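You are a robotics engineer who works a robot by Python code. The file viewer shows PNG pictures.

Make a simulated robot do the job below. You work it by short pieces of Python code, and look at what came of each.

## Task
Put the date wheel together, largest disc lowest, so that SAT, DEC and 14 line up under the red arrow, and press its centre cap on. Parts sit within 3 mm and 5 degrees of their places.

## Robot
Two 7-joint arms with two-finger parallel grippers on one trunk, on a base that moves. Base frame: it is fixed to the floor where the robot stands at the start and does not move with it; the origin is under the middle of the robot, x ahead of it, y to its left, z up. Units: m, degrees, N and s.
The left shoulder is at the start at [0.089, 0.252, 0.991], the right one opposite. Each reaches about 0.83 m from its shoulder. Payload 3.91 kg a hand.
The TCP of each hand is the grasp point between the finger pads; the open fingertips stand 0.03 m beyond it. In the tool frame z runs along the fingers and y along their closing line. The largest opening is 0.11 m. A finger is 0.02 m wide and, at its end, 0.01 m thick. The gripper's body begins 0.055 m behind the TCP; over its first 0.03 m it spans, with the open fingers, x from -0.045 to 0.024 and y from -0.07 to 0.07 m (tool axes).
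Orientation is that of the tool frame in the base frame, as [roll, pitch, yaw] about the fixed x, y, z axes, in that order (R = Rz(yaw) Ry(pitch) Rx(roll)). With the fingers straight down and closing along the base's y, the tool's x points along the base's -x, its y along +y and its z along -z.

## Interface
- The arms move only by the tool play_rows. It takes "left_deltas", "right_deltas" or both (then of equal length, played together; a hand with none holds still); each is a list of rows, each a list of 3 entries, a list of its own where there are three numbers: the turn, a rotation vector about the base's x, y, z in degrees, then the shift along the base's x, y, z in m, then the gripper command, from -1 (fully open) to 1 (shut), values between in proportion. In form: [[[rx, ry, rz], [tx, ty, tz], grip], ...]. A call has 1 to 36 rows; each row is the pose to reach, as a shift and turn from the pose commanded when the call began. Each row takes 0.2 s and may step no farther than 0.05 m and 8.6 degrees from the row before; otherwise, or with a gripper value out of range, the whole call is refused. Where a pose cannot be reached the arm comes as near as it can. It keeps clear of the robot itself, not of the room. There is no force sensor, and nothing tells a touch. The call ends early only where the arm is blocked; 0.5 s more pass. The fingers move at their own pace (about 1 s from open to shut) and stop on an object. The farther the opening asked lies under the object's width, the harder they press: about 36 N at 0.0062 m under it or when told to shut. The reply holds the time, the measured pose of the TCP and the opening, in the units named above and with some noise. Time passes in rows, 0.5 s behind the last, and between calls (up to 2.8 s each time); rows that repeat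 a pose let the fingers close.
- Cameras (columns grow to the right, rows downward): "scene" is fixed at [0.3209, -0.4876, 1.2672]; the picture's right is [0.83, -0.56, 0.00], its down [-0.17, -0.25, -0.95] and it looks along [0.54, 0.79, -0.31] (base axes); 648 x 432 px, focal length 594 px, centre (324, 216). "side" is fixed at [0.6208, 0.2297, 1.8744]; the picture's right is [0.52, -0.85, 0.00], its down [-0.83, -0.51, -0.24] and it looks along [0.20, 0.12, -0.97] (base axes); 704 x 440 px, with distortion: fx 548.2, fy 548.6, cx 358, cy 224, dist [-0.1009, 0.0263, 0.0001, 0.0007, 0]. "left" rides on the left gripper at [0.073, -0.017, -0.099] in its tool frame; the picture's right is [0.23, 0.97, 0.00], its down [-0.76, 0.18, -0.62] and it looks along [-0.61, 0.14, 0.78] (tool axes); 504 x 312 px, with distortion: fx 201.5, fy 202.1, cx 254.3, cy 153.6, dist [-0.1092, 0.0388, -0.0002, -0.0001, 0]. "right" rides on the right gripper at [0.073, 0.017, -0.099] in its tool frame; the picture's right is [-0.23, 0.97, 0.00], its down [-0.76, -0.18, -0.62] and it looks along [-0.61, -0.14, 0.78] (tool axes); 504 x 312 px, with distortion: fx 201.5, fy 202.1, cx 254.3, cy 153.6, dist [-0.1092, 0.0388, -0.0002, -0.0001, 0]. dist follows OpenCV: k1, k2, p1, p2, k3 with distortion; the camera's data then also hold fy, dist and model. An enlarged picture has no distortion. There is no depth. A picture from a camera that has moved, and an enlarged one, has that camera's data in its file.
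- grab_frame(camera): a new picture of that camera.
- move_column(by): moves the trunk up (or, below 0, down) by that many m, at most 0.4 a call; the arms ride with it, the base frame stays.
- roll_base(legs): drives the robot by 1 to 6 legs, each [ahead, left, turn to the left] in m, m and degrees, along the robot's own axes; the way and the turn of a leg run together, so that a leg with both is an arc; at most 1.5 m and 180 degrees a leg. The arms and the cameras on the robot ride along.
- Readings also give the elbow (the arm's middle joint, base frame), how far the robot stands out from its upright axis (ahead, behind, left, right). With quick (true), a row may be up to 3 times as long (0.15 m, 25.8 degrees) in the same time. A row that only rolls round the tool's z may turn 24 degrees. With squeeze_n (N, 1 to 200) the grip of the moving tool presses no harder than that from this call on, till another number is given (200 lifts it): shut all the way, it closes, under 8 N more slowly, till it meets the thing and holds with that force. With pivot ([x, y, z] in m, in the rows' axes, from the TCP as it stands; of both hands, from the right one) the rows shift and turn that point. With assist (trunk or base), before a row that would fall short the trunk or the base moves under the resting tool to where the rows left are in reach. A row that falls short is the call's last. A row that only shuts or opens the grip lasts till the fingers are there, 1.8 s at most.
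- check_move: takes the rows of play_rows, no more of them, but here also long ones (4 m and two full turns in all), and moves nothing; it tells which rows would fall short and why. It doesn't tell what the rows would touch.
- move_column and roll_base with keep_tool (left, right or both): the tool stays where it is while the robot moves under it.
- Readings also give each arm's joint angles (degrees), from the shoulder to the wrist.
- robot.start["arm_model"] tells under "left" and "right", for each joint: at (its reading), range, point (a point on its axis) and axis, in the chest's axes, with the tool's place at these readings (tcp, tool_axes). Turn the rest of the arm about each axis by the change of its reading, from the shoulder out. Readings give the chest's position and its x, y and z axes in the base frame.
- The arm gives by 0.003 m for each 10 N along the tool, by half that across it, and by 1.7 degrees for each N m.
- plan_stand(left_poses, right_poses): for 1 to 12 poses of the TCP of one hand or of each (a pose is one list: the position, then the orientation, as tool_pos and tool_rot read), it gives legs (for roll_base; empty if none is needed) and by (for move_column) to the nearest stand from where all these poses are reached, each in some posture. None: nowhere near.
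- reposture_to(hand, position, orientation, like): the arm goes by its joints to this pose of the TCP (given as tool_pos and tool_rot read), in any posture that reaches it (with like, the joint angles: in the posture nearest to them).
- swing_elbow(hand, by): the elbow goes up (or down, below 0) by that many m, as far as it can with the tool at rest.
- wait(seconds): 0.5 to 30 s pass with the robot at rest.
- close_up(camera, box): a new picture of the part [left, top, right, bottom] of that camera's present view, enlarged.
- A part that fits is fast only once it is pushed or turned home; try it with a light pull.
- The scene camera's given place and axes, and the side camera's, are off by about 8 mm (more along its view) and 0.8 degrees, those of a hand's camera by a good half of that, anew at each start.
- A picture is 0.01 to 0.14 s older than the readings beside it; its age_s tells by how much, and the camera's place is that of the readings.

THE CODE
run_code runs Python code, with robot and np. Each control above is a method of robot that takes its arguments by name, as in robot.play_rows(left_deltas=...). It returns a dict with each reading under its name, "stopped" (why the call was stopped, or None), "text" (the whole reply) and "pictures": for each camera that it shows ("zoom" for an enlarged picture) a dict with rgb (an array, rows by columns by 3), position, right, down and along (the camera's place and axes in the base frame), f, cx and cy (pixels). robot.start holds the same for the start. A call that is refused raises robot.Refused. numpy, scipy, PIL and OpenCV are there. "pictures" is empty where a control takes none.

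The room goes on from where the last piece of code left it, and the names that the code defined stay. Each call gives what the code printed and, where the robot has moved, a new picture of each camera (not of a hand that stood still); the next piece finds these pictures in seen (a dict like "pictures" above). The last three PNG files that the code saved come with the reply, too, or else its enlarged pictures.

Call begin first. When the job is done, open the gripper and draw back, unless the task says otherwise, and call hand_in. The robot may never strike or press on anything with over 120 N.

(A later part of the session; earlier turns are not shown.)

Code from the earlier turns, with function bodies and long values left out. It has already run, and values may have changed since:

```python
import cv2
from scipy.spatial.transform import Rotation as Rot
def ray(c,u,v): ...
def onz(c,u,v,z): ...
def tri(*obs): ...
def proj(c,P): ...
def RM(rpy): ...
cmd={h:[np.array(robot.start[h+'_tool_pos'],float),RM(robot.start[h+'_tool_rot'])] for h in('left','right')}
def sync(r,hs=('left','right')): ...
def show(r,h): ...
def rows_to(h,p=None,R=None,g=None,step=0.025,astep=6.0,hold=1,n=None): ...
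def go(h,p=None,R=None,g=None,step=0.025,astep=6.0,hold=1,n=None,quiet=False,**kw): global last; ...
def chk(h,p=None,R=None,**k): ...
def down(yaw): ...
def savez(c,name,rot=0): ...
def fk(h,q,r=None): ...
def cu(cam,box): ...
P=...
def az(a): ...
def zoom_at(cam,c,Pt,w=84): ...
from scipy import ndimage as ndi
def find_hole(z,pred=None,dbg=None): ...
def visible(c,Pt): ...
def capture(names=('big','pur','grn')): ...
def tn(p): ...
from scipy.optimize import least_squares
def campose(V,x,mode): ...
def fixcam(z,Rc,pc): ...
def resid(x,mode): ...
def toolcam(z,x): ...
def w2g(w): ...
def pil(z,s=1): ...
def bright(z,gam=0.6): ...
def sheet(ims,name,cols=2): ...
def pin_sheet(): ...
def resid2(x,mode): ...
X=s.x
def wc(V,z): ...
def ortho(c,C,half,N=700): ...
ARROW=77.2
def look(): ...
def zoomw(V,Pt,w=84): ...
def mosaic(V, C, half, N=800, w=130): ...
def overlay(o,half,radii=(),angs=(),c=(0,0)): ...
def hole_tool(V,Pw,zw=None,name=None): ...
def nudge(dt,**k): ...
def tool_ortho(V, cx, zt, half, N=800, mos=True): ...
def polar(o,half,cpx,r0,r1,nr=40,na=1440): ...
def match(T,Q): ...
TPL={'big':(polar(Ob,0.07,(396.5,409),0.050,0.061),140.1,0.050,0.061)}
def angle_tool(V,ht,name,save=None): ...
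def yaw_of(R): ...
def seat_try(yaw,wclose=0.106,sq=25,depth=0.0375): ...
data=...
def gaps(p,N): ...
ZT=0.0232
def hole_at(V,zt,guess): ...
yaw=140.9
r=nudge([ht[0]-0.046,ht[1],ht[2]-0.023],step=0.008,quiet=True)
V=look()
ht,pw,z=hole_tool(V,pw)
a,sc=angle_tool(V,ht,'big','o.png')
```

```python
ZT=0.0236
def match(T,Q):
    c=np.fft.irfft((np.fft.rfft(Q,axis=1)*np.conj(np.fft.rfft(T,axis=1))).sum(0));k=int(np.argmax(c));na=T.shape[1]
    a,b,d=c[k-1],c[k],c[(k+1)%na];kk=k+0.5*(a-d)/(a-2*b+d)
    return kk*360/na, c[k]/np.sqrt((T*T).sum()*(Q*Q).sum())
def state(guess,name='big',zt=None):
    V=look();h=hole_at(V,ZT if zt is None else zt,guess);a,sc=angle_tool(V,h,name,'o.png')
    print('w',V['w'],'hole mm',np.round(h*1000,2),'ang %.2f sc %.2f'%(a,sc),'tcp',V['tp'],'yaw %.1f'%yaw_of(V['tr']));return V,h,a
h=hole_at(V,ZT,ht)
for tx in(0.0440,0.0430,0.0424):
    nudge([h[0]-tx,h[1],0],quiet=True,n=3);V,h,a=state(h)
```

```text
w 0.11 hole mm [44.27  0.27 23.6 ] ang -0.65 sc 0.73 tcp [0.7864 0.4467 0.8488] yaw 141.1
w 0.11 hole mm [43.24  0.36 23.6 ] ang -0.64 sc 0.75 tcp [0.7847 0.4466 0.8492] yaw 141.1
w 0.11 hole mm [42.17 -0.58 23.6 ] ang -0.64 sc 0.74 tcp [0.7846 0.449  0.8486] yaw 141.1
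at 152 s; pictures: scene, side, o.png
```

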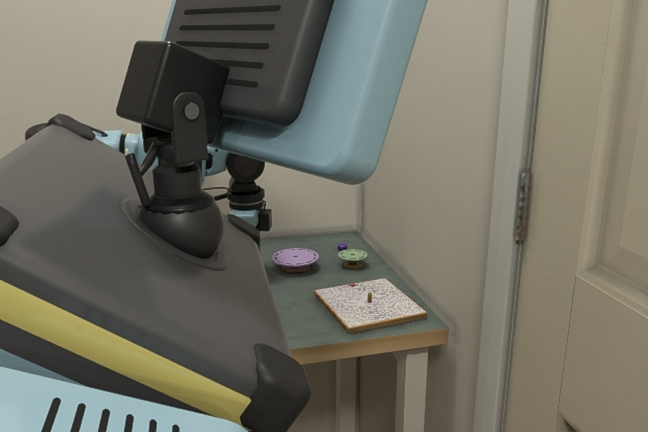

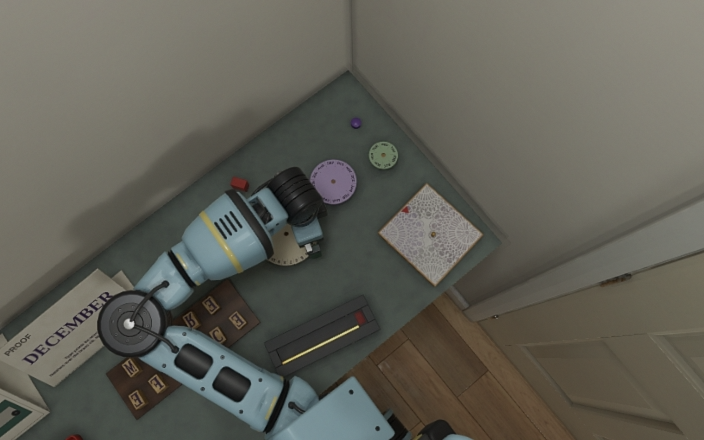

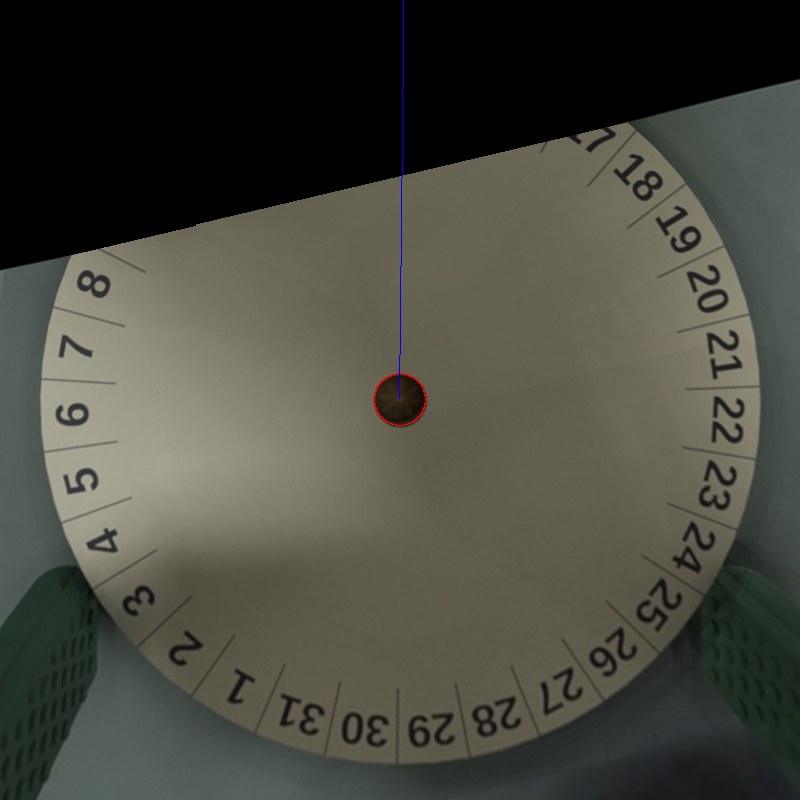

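```python
def quick_h(guess,zt=None):
    V=look();return V,hole_at(V,ZT if zt is None else zt,guess)
nudge([-0.003,0,0],quiet=True,n=3);V,h=quick_h(h);print('back',h*1000)
for d in([0,0,0],[0,0,0],[0,0.0001,0],[0,0.0001,0],[0,-0.0003,0],[0,-0.0003,0],[0.0005,0,0],[0.0005,0,0],[-0.0005,0,0],[-0.0005,0,0],[0,0.0004,0]):
    r=nudge(d,quiet=True,n=1);V,h=quick_h(h);print(np.array(d)*1000,np.round(h*1000,2),np.round(1000*cmd['left'][1].inv().apply(V['tp']-cmd['left'][0]),1),V['r']['left_joint angles'])
```

```text
back [44.3221 -0.6808 23.6   ]
[0 0 0] [44.23 -0.67 23.6 ] [-0.  -0.7 -0.1] [102.5, 122.0, -69.9, 120.7, 100.5, -83.9, -16.5]
[0 0 0] [44.27 -0.66 23.6 ] [-0.  -0.7  0. ] [102.5, 122.0, -69.9, 120.7, 100.5, -83.9, -16.5]
[0.  0.1 0. ] [44.35  0.32 23.6 ] [ 1.3 -1.1  0.8] [102.5, 122.1, -69.9, 120.9, 100.5, -83.9, -16.4]
[0.  0.1 0. ] [44.32  0.32 23.6 ] [ 1.3 -1.2  0.8] [102.5, 122.1, -69.9, 120.9, 100.5, -83.9, -16.4]
[ 0.  -0.3  0. ] [45.35  0.26 23.6 ] [-0.1 -1.1 -0.6] [102.4, 121.9, -69.8, 120.9, 100.5, -83.9, -16.2]
[ 0.  -0.3  0. ] [45.31  0.24 23.6 ] [-0.1 -0.9 -0.6] [102.4, 121.9, -69.8, 120.9, 100.5, -83.9, -16.2]
[0.5 0.  0. ] [45.33  0.24 23.6 ] [-0.6 -0.8 -0.6] [102.4, 121.9, -69.8, 120.9, 100.5, -83.9, -16.2]
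[0.5 0.  0. ] [44.32  0.32 23.6 ] [-0.2 -0.6  0.1] [102.5, 122.1, -69.9, 120.9, 100.5, -83.8, -16.4]
[-0.5  0.   0. ] [45.37  0.23 23.6 ] [-2.3  0.4  0. ] [102.4, 121.9, -69.8, 120.9, 100.5, -83.9, -16.2]
[-0.5  0.   0. ] [45.33  0.2  23.6 ] [-1.8  0.4 -0.1] [102.4, 121.9, -69.8, 120.9, 100.5, -83.9, -16.2]
[0.  0.4 0. ] [45.26 -0.39 23.6 ] [-0.  -0.8 -0.5] [102.4, 121.9, -69.8, 120.7, 100.5, -83.9, -16.4]
at 165 s; pictures: scene, side, 420_zoom.png, 424_zoom.png, 428_zoom.png
```

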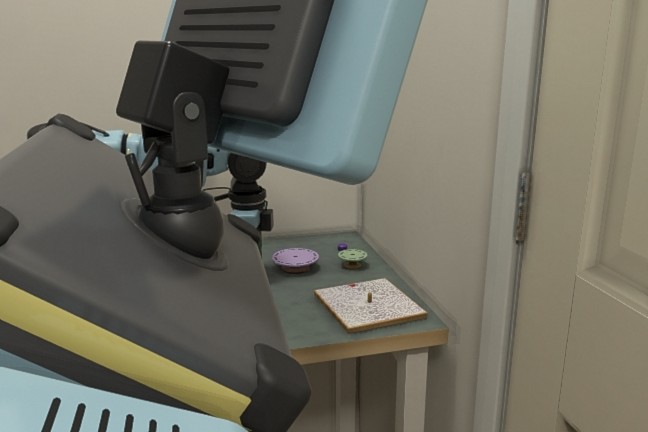

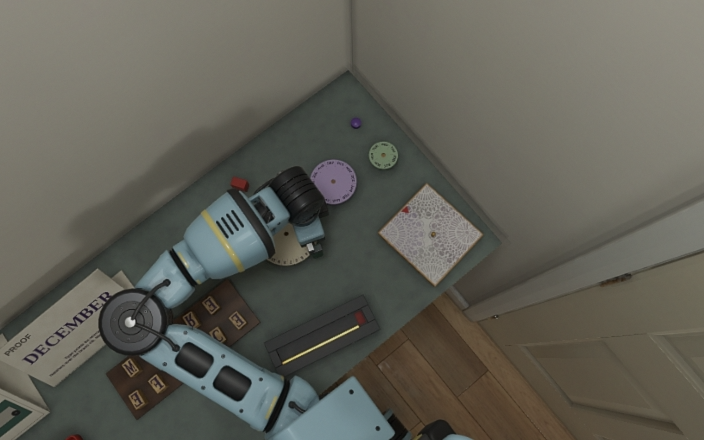

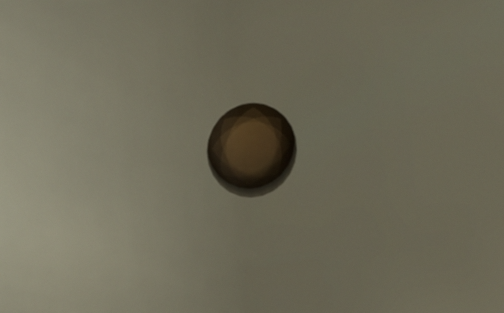

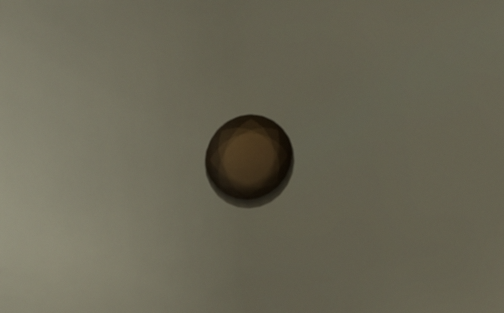

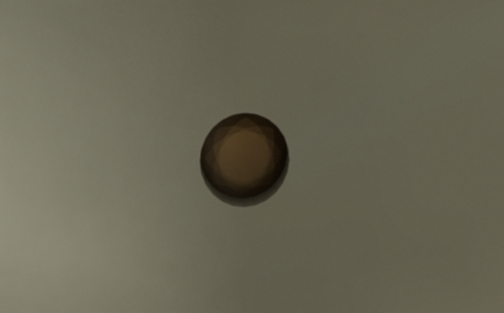

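```python
def stage(h,tx=0.0428,tol=0.00025,tries=8):
    for i in range(tries):
        nudge([h[0]-tx-0.003,h[1]*0.7,0],quiet=True,n=2)
        nudge([0.003,0,0],quiet=True,n=3)
        V,h=quick_h(h);print(i,np.round(h*1000,2))
        if abs(h[1])<tol and h[0]<tx+0.0008: return h,True
    return h,False
h,ok=stage(h)
if ok:
    for k in range(3):
        nudge([0.001,0,0],quiet=True,n=2);V,h,a=state(h)
        if h[0]<0.0403: break
```

```text
0 [43.2   0.69 23.6 ]
1 [43.05 -0.45 23.6 ]
2 [41.67 -0.18 23.6 ]
w 0.11 hole mm [40.78  0.01 23.6 ] ang -0.80 sc 0.72 tcp [0.7834 0.4495 0.8498] yaw 141.1
w 0.11 hole mm [39.94  0.33 23.6 ] ang -1.12 sc 0.75 tcp [0.7814 0.4492 0.8489] yaw 141.1
at 174 s; pictures: scene, left, side, o.png
```

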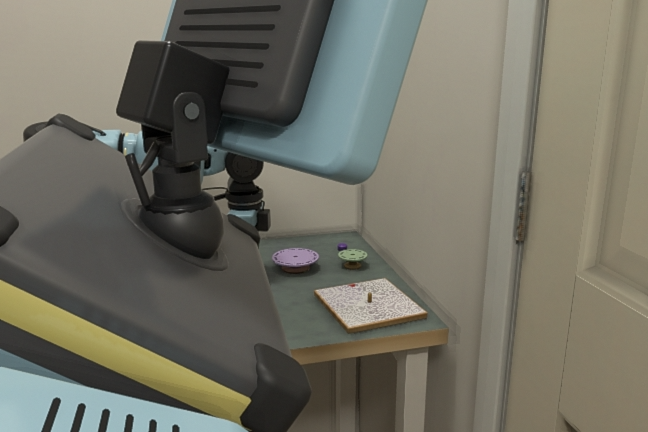

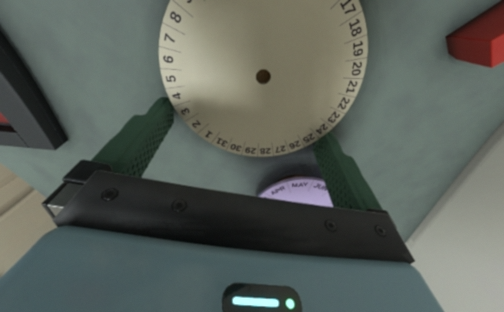

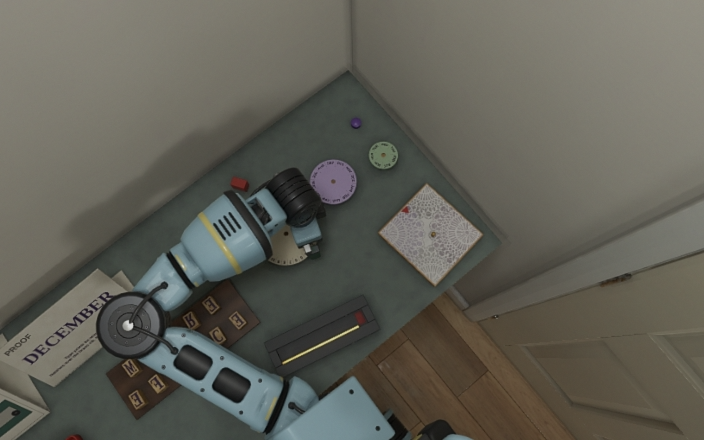

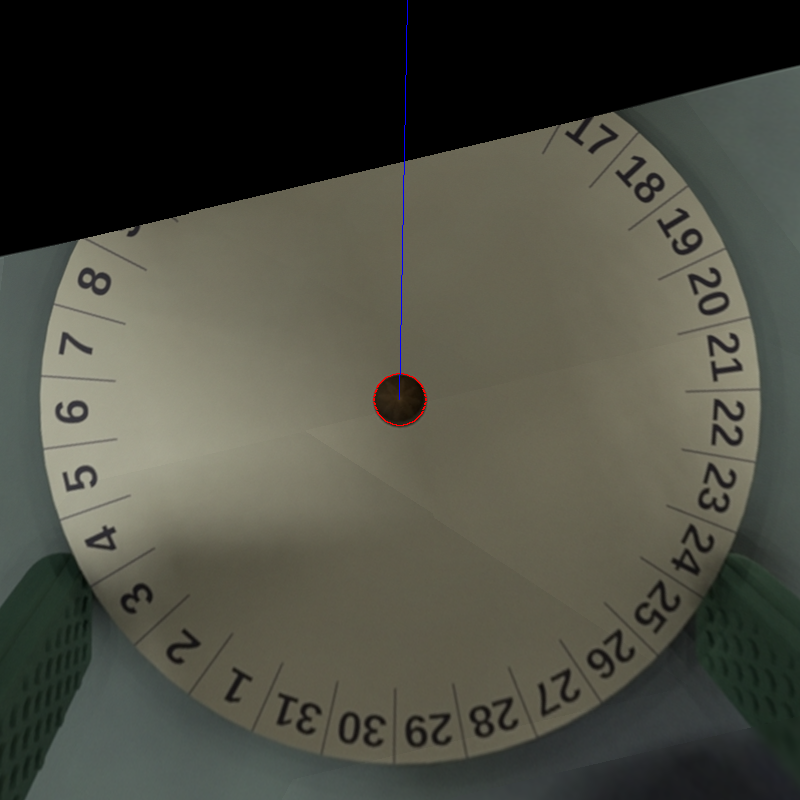

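```python
p,R=cmd['left']
r=go('left',p+R.apply([0.0001,-0.0003,0]),Rot.from_rotvec([0,0,-1.1],degrees=True)*R,n=3,quiet=True)
V,h,a=state(h)
```

```text
w 0.11 hole mm [40.49  0.32 23.6 ] ang -0.87 sc 0.74 tcp [0.7822 0.448  0.8484] yaw 140.1
at 175 s; pictures: scene, side, o.png
```

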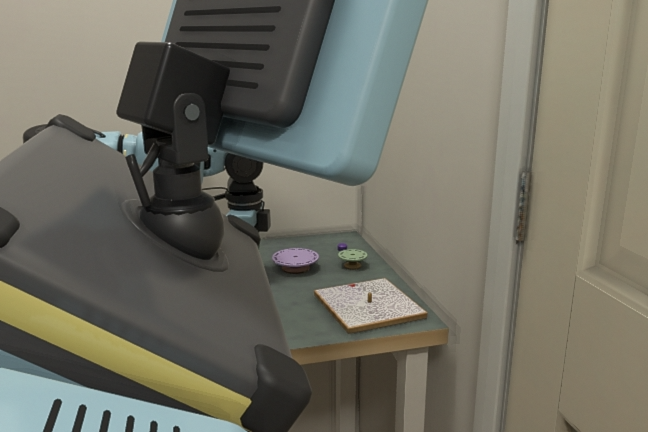

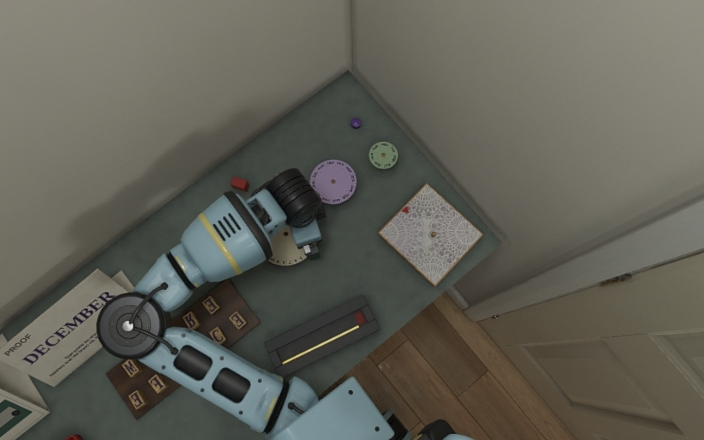

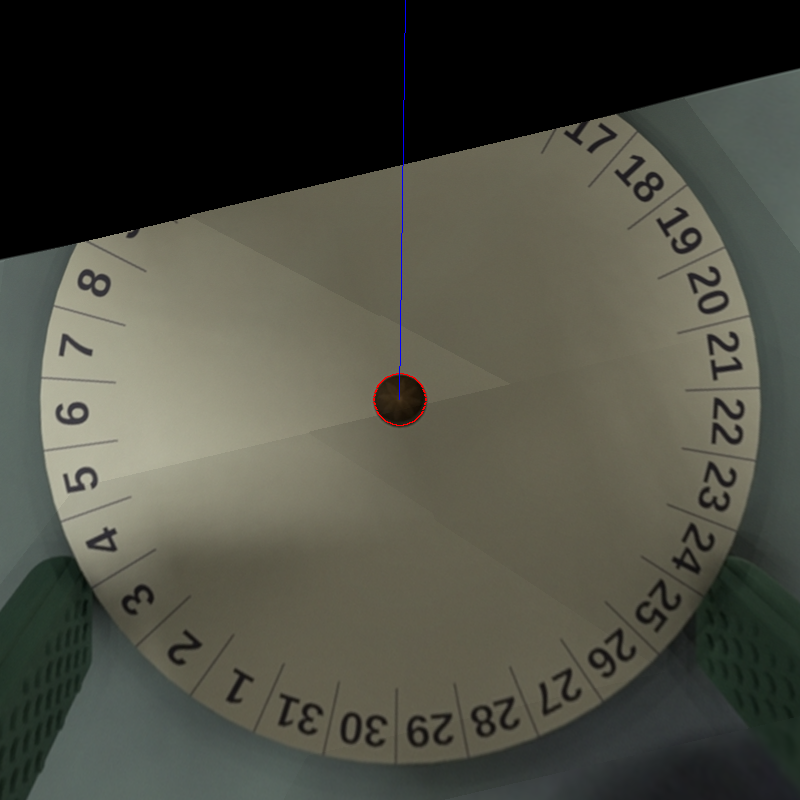

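```python
nudge([-0.004,0,0],quiet=True,n=2)
p,R=cmd['left'];piv=p+R.apply([h[0]+0.004,0,0]);dR=Rot.from_rotvec([0,0,-1.3],degrees=True)
r=go('left',piv+dR.apply(p-piv),dR*R,n=3,quiet=True)
V,h,a=state(h+[0.004,0,0])
h,ok=stage(h,tx=0.0426)
V,h,a=state(h)
```

```text
w 0.11 hole mm [44.24 -0.45 23.6 ] ang 0.62 sc 0.67 tcp [0.7847 0.4463 0.8489] yaw 138.6
0 [43.44 -0.5  23.6 ]
1 [42.07  0.26 23.6 ]
2 [42.88 -0.01 23.6 ]
w 0.11 hole mm [42.93 -0.02 23.6 ] ang 0.65 sc 0.65 tcp [0.7833 0.4456 0.8484] yaw 138.6
at 185 s; pictures: scene, side, o.png
```

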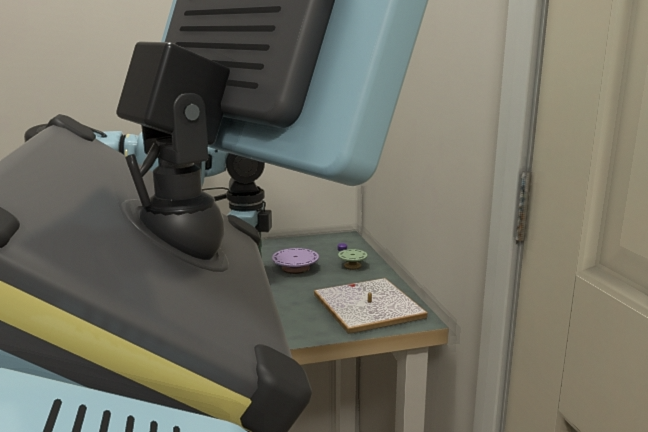

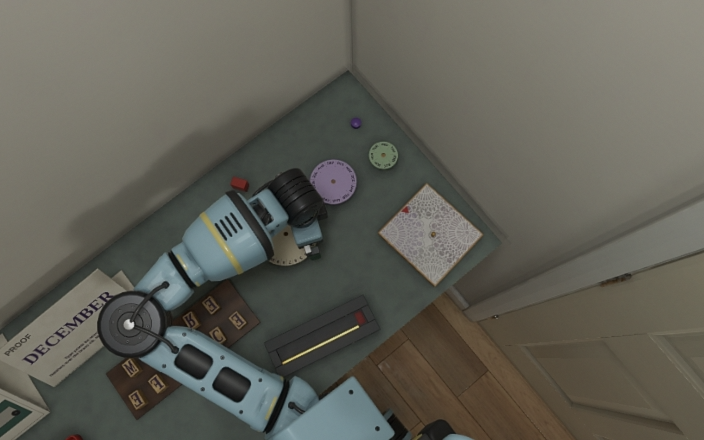

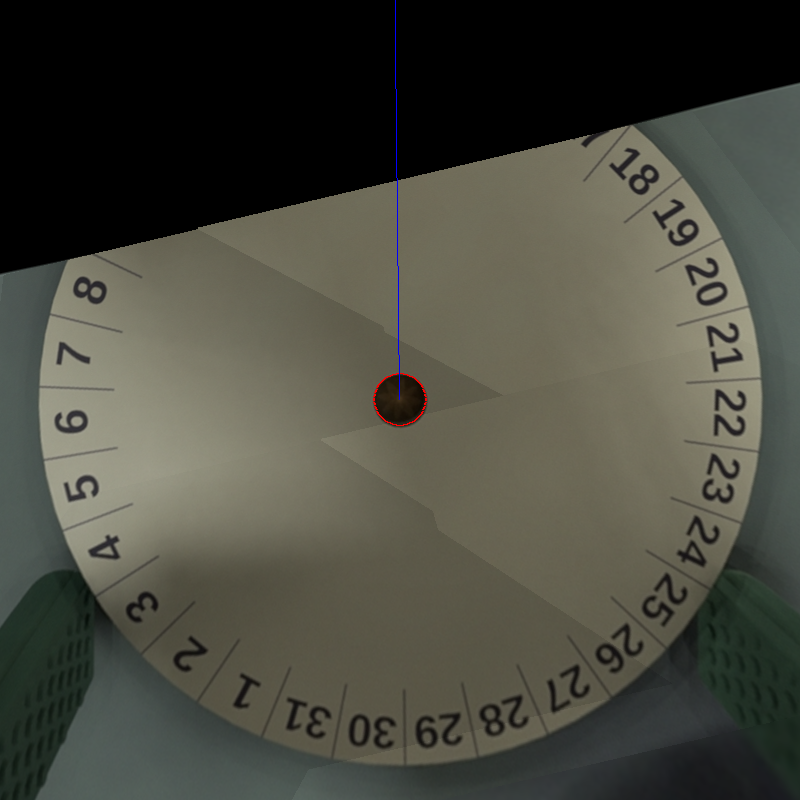

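```python
a0=a
for k in range(4):
    nudge([0.001,0,0],quiet=True,n=2);V,h,a=state(h)
    if h[0]<0.0402 or abs(a-a0)>0.35: break
```

```text
w 0.11 hole mm [41.42  0.13 23.6 ] ang 0.65 sc 0.65 tcp [0.782  0.4472 0.8485] yaw 138.6
w 0.11 hole mm [41.18 -0.19 23.6 ] ang 0.57 sc 0.71 tcp [0.782  0.4482 0.8491] yaw 138.6
w 0.11 hole mm [40.24 -0.14 23.6 ] ang 0.50 sc 0.71 tcp [0.7808 0.4482 0.8491] yaw 138.6
w 0.11 hole mm [39.81 -0.1  23.6 ] ang 0.44 sc 0.73 tcp [0.7783 0.4496 0.8475] yaw 138.6
at 190 s; pictures: scene, left, side, o.png
```

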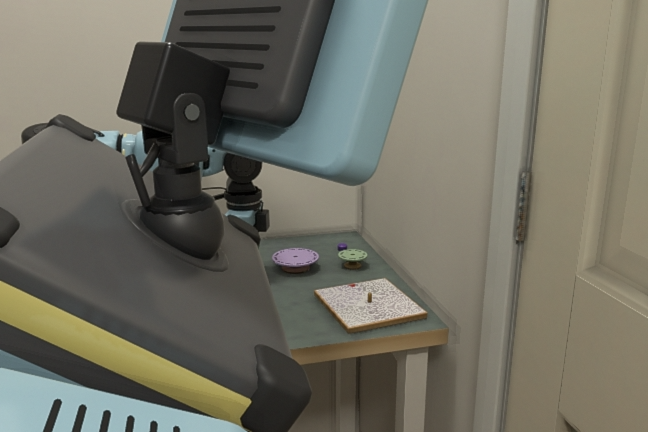

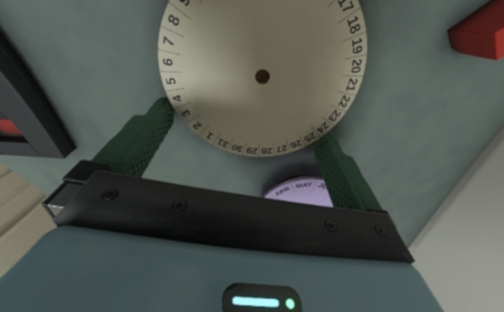

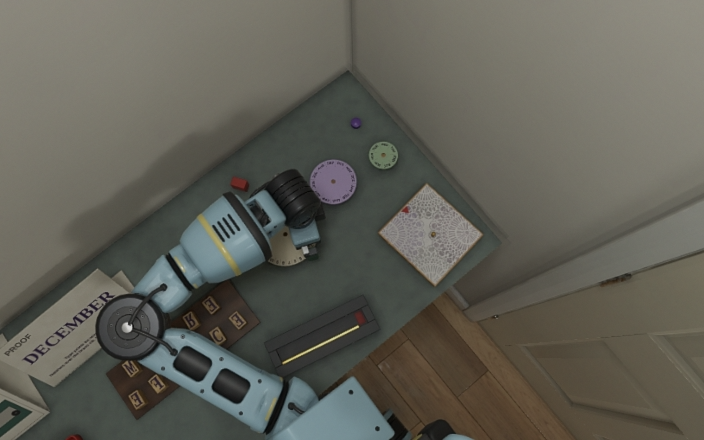

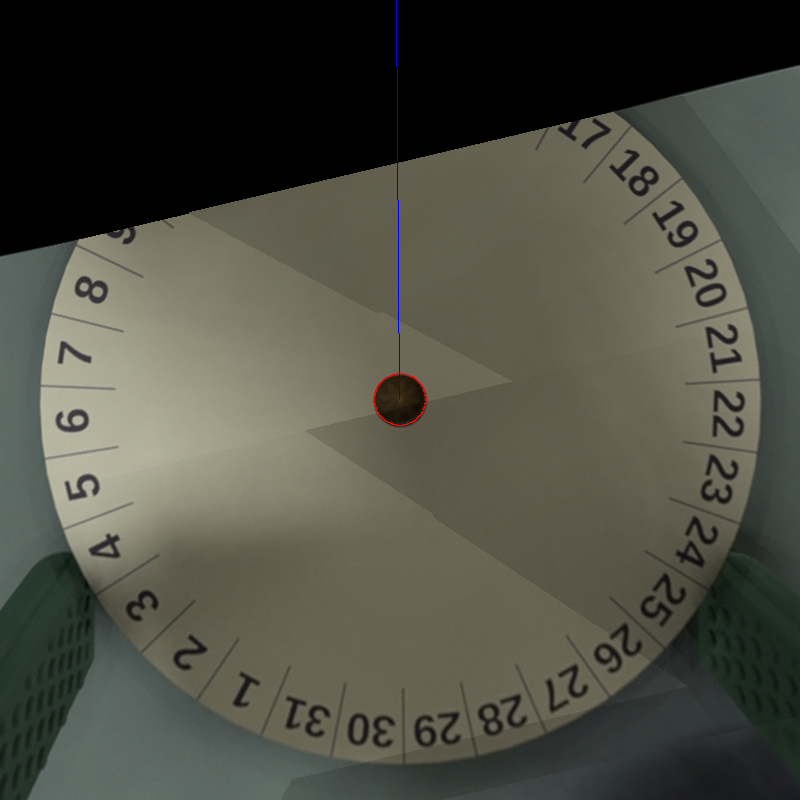

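```python
r=go('left',g=w2g(0.104),hold=4,squeeze_n=7,quiet=True);V,h,a=state(h)
if V['w']>0.107:
    r=go('left',hold=4,squeeze_n=18,quiet=True);V,h,a=state(h)
    robot.wait(seconds=3);V,h,a=state(h)
```

```text
w 0.1093 hole mm [39.86 -0.12 23.6 ] ang 0.41 sc 0.73 tcp [0.7783 0.4496 0.8475] yaw 138.6
w 0.1087 hole mm [39.82 -0.12 23.6 ] ang 0.42 sc 0.71 tcp [0.7783 0.4496 0.8475] yaw 138.6
w 0.1087 hole mm [39.82 -0.12 23.6 ] ang 0.42 sc 0.72 tcp [0.7783 0.4496 0.8475] yaw 138.6
at 197 s; pictures: scene, side, o.png
```

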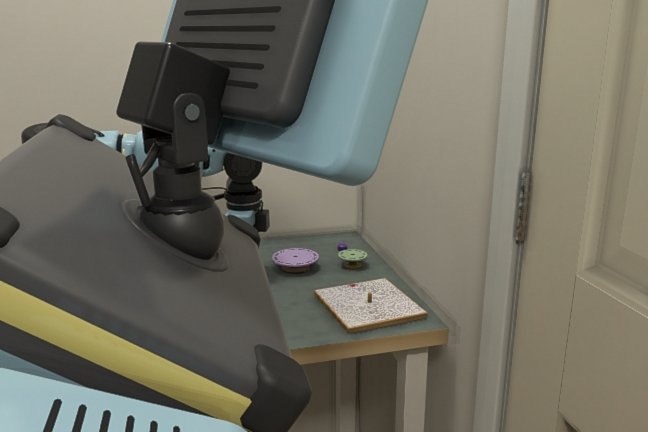

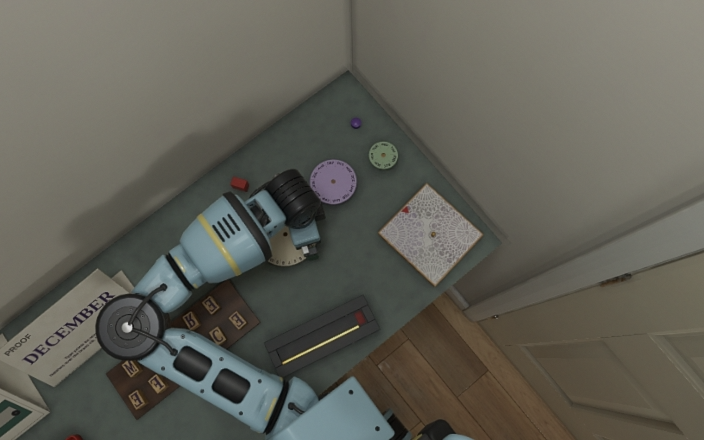

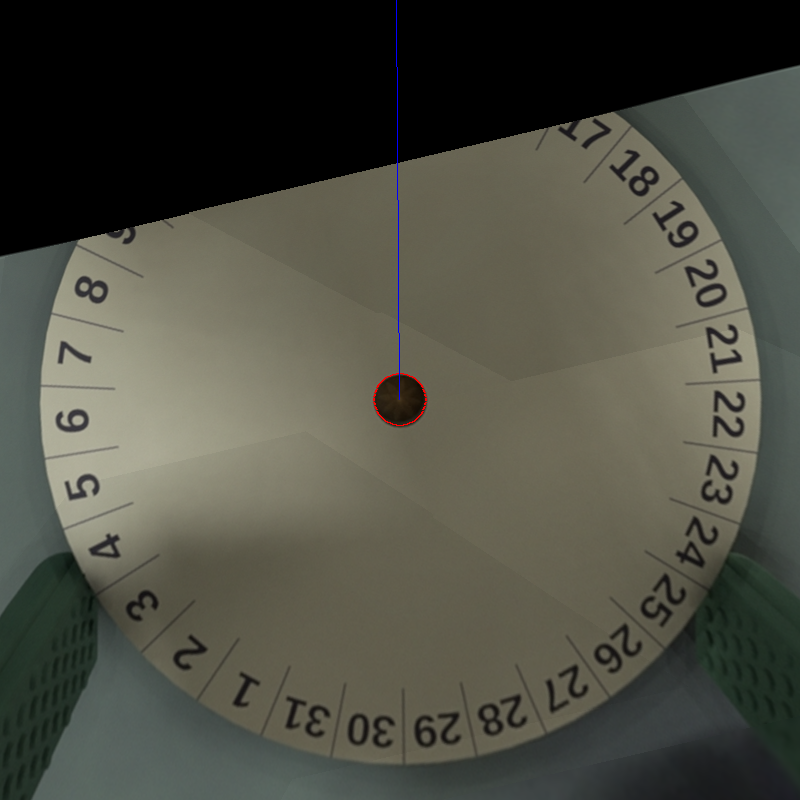

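```python
r=go('left',hold=3,squeeze_n=25,quiet=True);V,h,a=state(h)
nudge([0,0,-0.005],quiet=True,n=4);V,h,a=state(h)
robot.wait(seconds=3);V,h,a=state(h)
```

```text
w 0.1086 hole mm [39.81 -0.12 23.6 ] ang 0.42 sc 0.72 tcp [0.7783 0.4496 0.8475] yaw 138.6
w 0.1086 hole mm [39.94 -0.16 23.6 ] ang 0.39 sc 0.64 tcp [0.7787 0.4498 0.8539] yaw 138.6
w 0.1086 hole mm [39.96 -0.16 23.6 ] ang 0.38 sc 0.63 tcp [0.7788 0.4497 0.8539] yaw 138.6
at 203 s; pictures: scene, left, side, o.png
```

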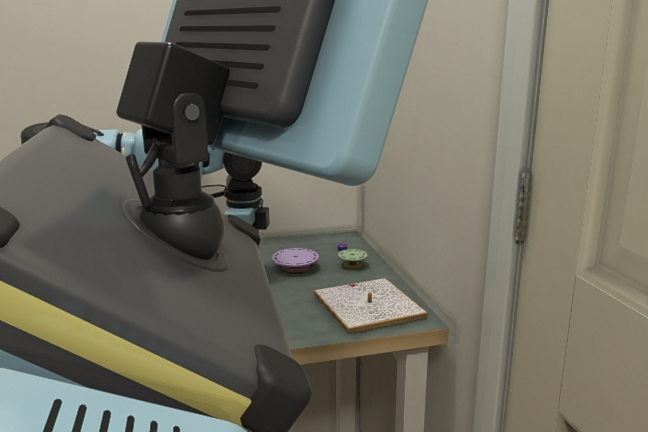

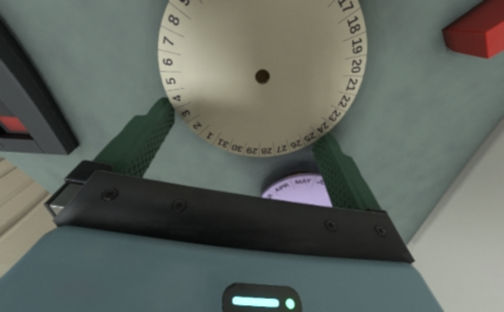

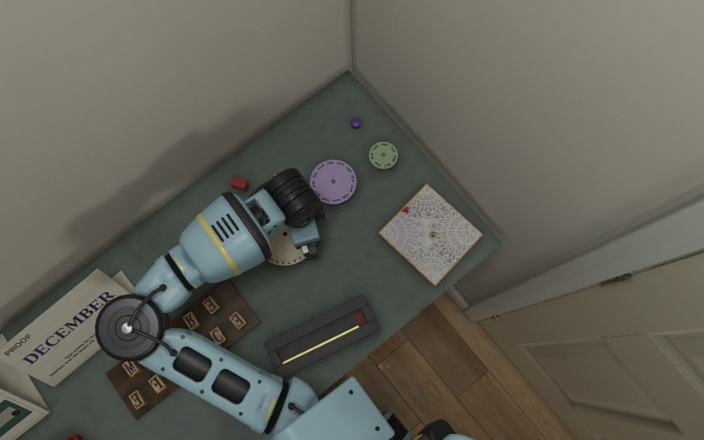

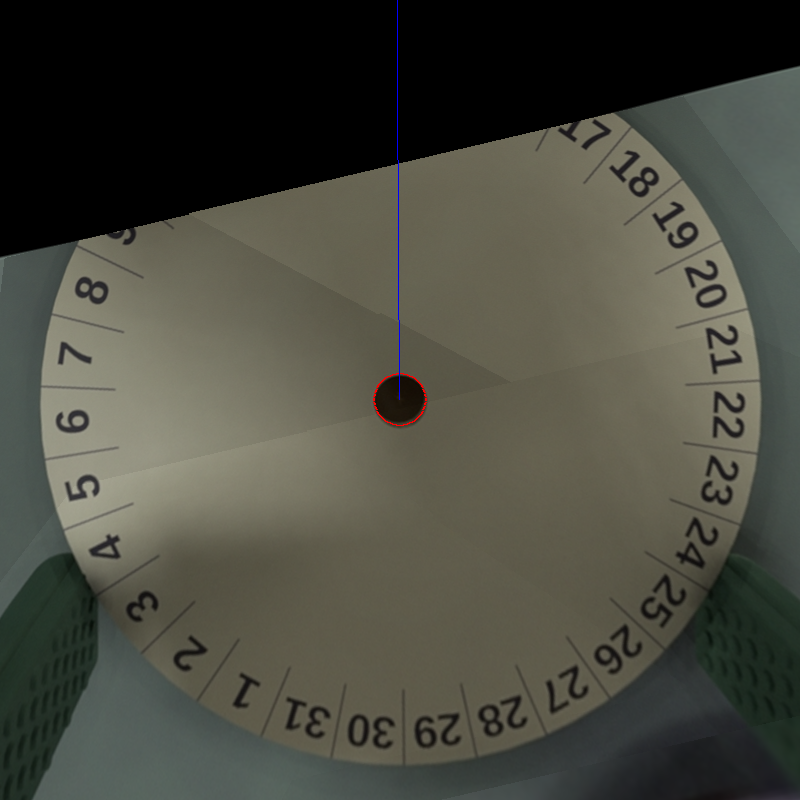

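```python
r=nudge([0,0,-0.022],step=0.005)
V,h,a=state(h)
YP=ARROW-a
tgt=np.array([P['pin'][0],P['pin'][1],0.876])-0.0399*az(YP)
print(chk('left',tgt,down(YP)))
if abs(h[0]-0.040)<0.0006:
    r=go('left',tgt,down(YP),step=0.010,astep=3)
    V,h,a=state(h)
```

```text
left pos [0.7807, 0.449, 0.8739] rot [-179.9, -0.1, 138.6] w 0.1037 q [102.8, 123.6, -65.6, 120.5, 103.3, -87.8, -19.9] elb [0.4834, 0.5354, 1.0711] stopped None
w 0.1037 hole mm [46.17 -2.52 23.6 ] ang 18.91 sc 0.05 tcp [0.7808 0.4491 0.8738] yaw 138.7
every row is in reach
at 205 s; pictures: scene, left, side, o.png
```

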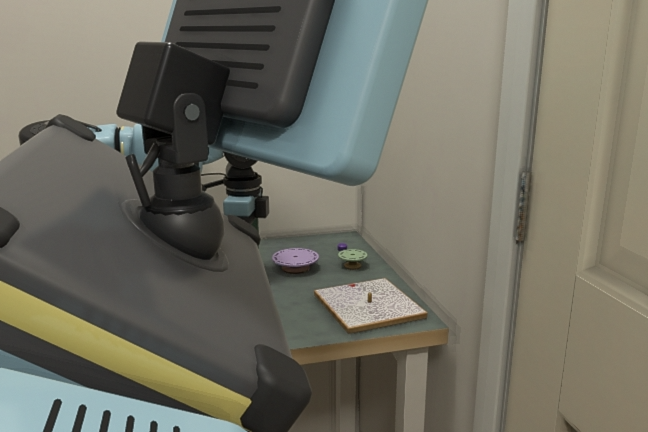

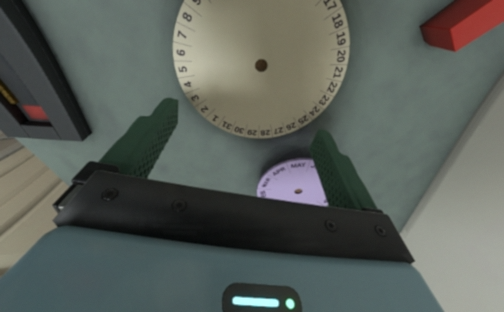

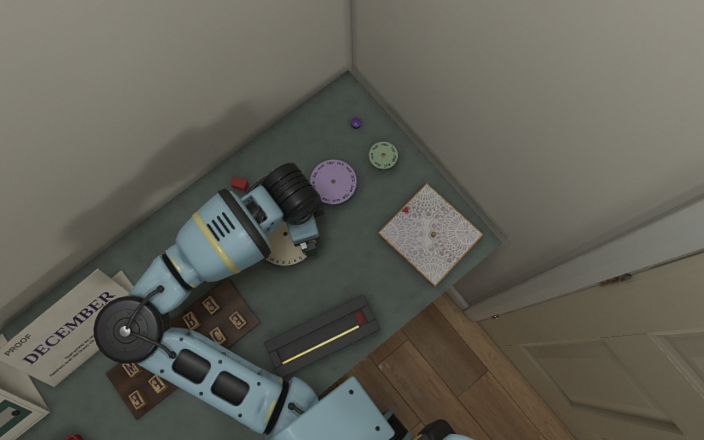

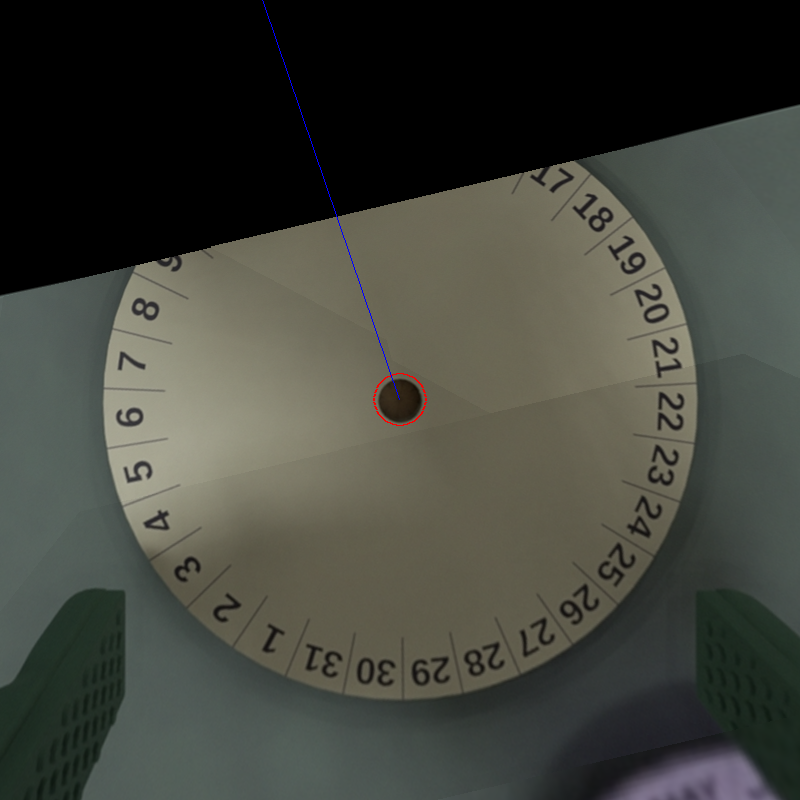

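```python
def rot_about(hx,deg):
    p,R=cmd['left'];piv=p+R.apply([hx,0,0]);dR=Rot.from_rotvec([0,0,deg],degrees=True)
    return go('left',piv+dR.apply(p-piv),dR*R,n=3,quiet=True)
def seat_from_above(psi=0.5):
    V=look();ht,pw,z=hole_tool(V,P['big']);print('above',ht,pw);P['big']=pw
    nudge([ht[0]-0.047,ht[1],0],quiet=True)
    nudge([0,0,ht[2]-0.0225],step=0.006,quiet=True)
    return seat(np.array([0.047,0,ZT]),psi)
def seat(h,psi=0.5):
    for attempt in range(4):
        V,h,a=state(h)
        for k in range(2):
            d=(a-psi+15)%30-15
            if abs(d)>0.25: rot_about(h[0],d);V,h,a=state(h)
        h,ok=stage(h,tx=0.0426)
        if not ok: continue
        a0=a
        for k in range(5):
            nudge([0.001,0,0],quiet=True,n=2);V,h,a=state(h)
            if h[0]<0.0402 or abs(a-a0)>0.5: break
        if h[0]<0.0402 and abs((a-psi+15)%30-15)<0.5: return V,h,a,True
        nudge([-0.005,0,0],quiet=True,n=2);h=h+[0.005,0,0]
    return V,h,a,False
go('left',g=-1,hold=2,quiet=True)
V,h,a,ok=seat_from_above();print(ok)
```

```text
above [ 0.04   -0.0001  0.048 ] [0.7505 0.4754 0.8259]
w 0.1096 hole mm [46.58 -0.1  23.6 ] ang 0.38 sc 0.52 tcp [0.7841 0.4465 0.85  ] yaw 138.7
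0 [43.26  0.16 23.6 ]
w 0.1096 hole mm [41.9   0.22 23.6 ] ang 0.36 sc 0.40 tcp [0.7797 0.4484 0.8503] yaw 138.7
w 0.1096 hole mm [41.88  0.21 23.6 ] ang 0.35 sc 0.41 tcp [0.7797 0.4484 0.8503] yaw 138.7
w 0.1096 hole mm [40.69 -0.37 23.6 ] ang 0.89 sc 0.67 tcp [0.7808 0.45   0.8497] yaw 138.7
w 0.1096 hole mm [45.94  0.53 23.6 ] ang 0.90 sc 0.64 tcp [0.7832 0.4458 0.849 ] yaw 138.6
w 0.1096 hole mm [46.15  0.36 23.6 ] ang 0.84 sc 0.36 tcp [0.785  0.4465 0.8503] yaw 138.7
w 0.1096 hole mm [46.06  0.74 23.6 ] ang 0.36 sc 0.37 tcp [0.785  0.4465 0.8503] yaw 139.3
0 [41.87 -0.44 23.6 ]
1 [42.83  0.78 23.6 ]
2 [43.68 -0.02 23.6 ]
3 [42.2  -0.71 23.6 ]
4 [42.08 -0.39 23.6 ]
5 [42.77  0.79 23.6 ]
6 [41.97 -0.04 23.6 ]
w 0.1096 hole mm [41.33 -0.03 23.6 ] ang -0.16 sc 0.43 tcp [0.7805 0.4506 0.8501] yaw 139.1
w 0.1096 hole mm [46.39 -0.55 23.6 ] ang -0.17 sc 0.39 tcp [0.7846 0.4469 0.8497] yaw 139.2
w 0.1096 hole mm [46.46  0.02 23.6 ] ang 0.31 sc 0.38 tcp [0.7837 0.4458 0.8497] yaw 138.6
0 [42.68 -0.13 23.6 ]
w 0.1096 hole mm [41.43  0.04 23.6 ] ang 0.38 sc 0.64 tcp [0.7812 0.4489 0.8496] yaw 138.8
w 0.1096 hole mm [40.72 -0.23 23.6 ] ang 0.65 sc 0.64 tcp [0.7806 0.4498 0.8491] yaw 138.8
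w 0.1096 hole mm [40.5  -0.25 23.6 ] ang 0.58 sc 0.65 tcp [0.7792 0.4517 0.8483] yaw 138.8
w 0.1096 hole mm [40.82 -0.35 23.6 ] ang 0.48 sc 0.37 tcp [0.7789 0.4506 0.8505] yaw 138.8
w 0.1096 hole mm [40.57 -0.28 23.6 ] ang 0.65 sc 0.61 tcp [0.7789 0.4521 0.8511] yaw 138.8
w 0.1096 hole mm [45.75 -0.81 23.6 ] ang 0.63 sc 0.58 tcp [0.7829 0.4501 0.8498] yaw 138.8
0 [42.56  0.48 23.6 ]
1 [42.65  0.2  23.6 ]
w 0.1096 hole mm [41.74  0.16 23.6 ] ang 0.71 sc 0.32 tcp [0.7787 0.4521 0.8503] yaw 138.7
w 0.1096 hole mm [41.67 -0.21 23.6 ] ang 0.86 sc 0.45 tcp [0.779  0.4526 0.8497] yaw 138.7
w 0.1096 hole mm [40.89 -0.37 23.6 ] ang 1.11 sc 0.45 tcp [0.7781 0.4528 0.8501] yaw 138.7
w 0.1096 hole mm [40.58 -0.49 23.6 ] ang 1.37 sc 0.44 tcp [0.777  0.4524 0.8504] yaw 138.7
False
at 256 s; pictures: scene, left, side, o.png
```

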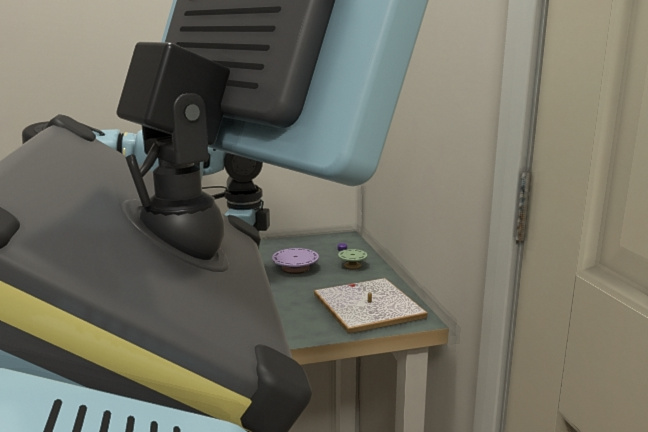

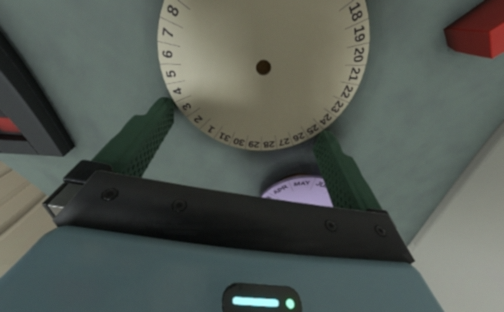

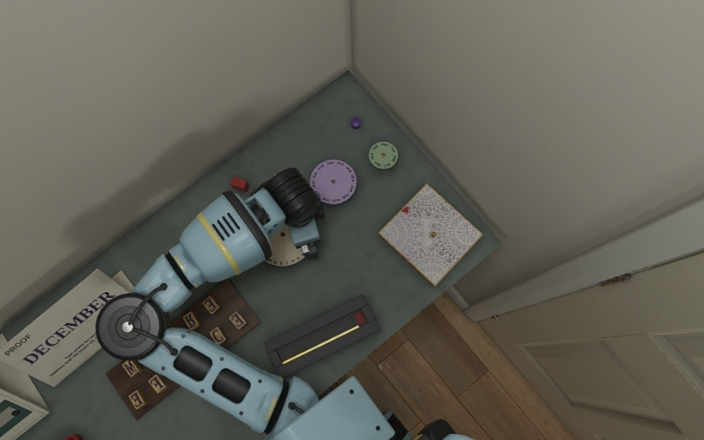

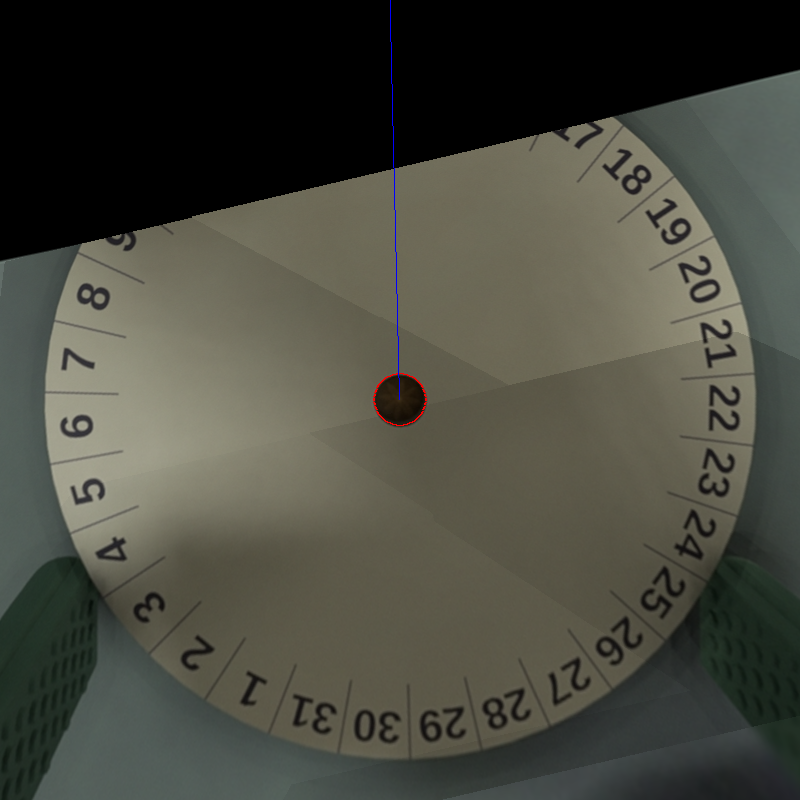

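```python
RAD={'big':0.063}
def rimfit(V,h,name='big',o=None,dbg=False):
    R_=RAD[name];half=R_+0.007;N=800;s=N/2/half
    if o is None: o=tool_ortho(V,h,h[2],half)
    f=cv2.GaussianBlur(o.astype(np.float32),(0,0),1.0);L=np.log(f.sum(2)+10)
    ch=np.log((f[...,0]+5)/(f[...,1]+5)) if name!='grn' else np.log((f[...,1]+5)/(f[...,2]+5))
    valid=cv2.erode((o.sum(2)>10).astype(np.uint8),np.ones((15,15),np.uint8))
    rr=np.arange(R_-0.0035,R_+0.0035,0.00004);pts=[]
    for a in np.radians(np.arange(0,360,2.)):
        u=(399.5+rr*s*np.cos(a)).astype(np.float32)[None];v=(399.5-rr*s*np.sin(a)).astype(np.float32)[None]
        if cv2.remap(valid,u,v,cv2.INTER_NEAREST).min()==0: continue
        p=cv2.remap(L,u,v,cv2.INTER_LINEAR)[0];g=-np.gradient(ndi.gaussian_filter1d(p,2));k=np.argmax(g)
        if g[k]<0.004 or k<3 or k>len(rr)-4: continue
        pts.append([h[0]+rr[k]*np.sin(a),h[1]+rr[k]*np.cos(a),h[2]])
    pts=np.array(pts);c0=V['ct']['position'];d=pts-c0;dh=h-c0
    def res(x,tilt=True):
        C=c0+dh*x[0];n=np.array([x[1],x[2],1.]);n/=np.linalg.norm(n)
        q=c0+d*(((C-c0)@n)/(d@n))[:,None]
        return (np.linalg.norm(q-C,axis=1)-R_)*1000
    s_=least_squares(res,[1,0,0],loss='cauchy',f_scale=0.08)
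    C=c0+dh*s_.x[0];return C,np.degrees(s_.x[1:]),np.median(np.abs(s_.fun)),len(pts)
def state(guess,name='big',quiet=False):
    V=look();h=hole_at(V,guess[2],guess)
    if h is None: print('no hole');return V,np.array(guess),None
    T,a0,r0,r1=TPL[name];half=RAD[name]+0.007
    o=tool_ortho(V,h,h[2],half);C,tl,e,n=rimfit(V,h,name,o)
    k=(C[2]-V['ct']['position'][2])/(h[2]-V['ct']['position'][2])
    d,sc=match(T,polar(o,half*k,(399.5,399.5),r0,r1));a=(a0+d-90+180)%360-180
    overlay(o,half,[0.0045],[a+90]).save('o.png')
    if not quiet: print('w',V['w'],'hole',np.round(C*1000,2),'tilt',np.round(tl,1),'e %.2f n %d'%(e,n),'ang %.2f sc %.2f'%(a,sc),'tcp',V['tp'],'yaw %.1f'%yaw_of(V['tr']))
    V['tilt']=tl;return V,C,a
V,h,a=state(np.array([0.0456,0,0.0236]))
nudge([0,0,-0.025],quiet=True)
for w in (0.09,0.11,0.08,0.11):
    r=go('left',g=w2g(w),hold=3,quiet=True,squeeze_n=200);print(w,r['left_grip_width'],robot.wait(seconds=0.5)['left_grip_width'])
```

```text
w 0.1096 hole [44.86 -0.83 25.09] tilt [-0.9  0.1] e 0.03 n 119 ang 1.44 sc 0.71 tcp [0.7811 0.4506 0.85  ] yaw 138.7
0.09 0.0897 0.0897
0.11 0.1099 0.1099
0.08 0.0796 0.0796
0.11 0.1096 0.1096
at 264 s; pictures: scene, left, side, o.png
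```

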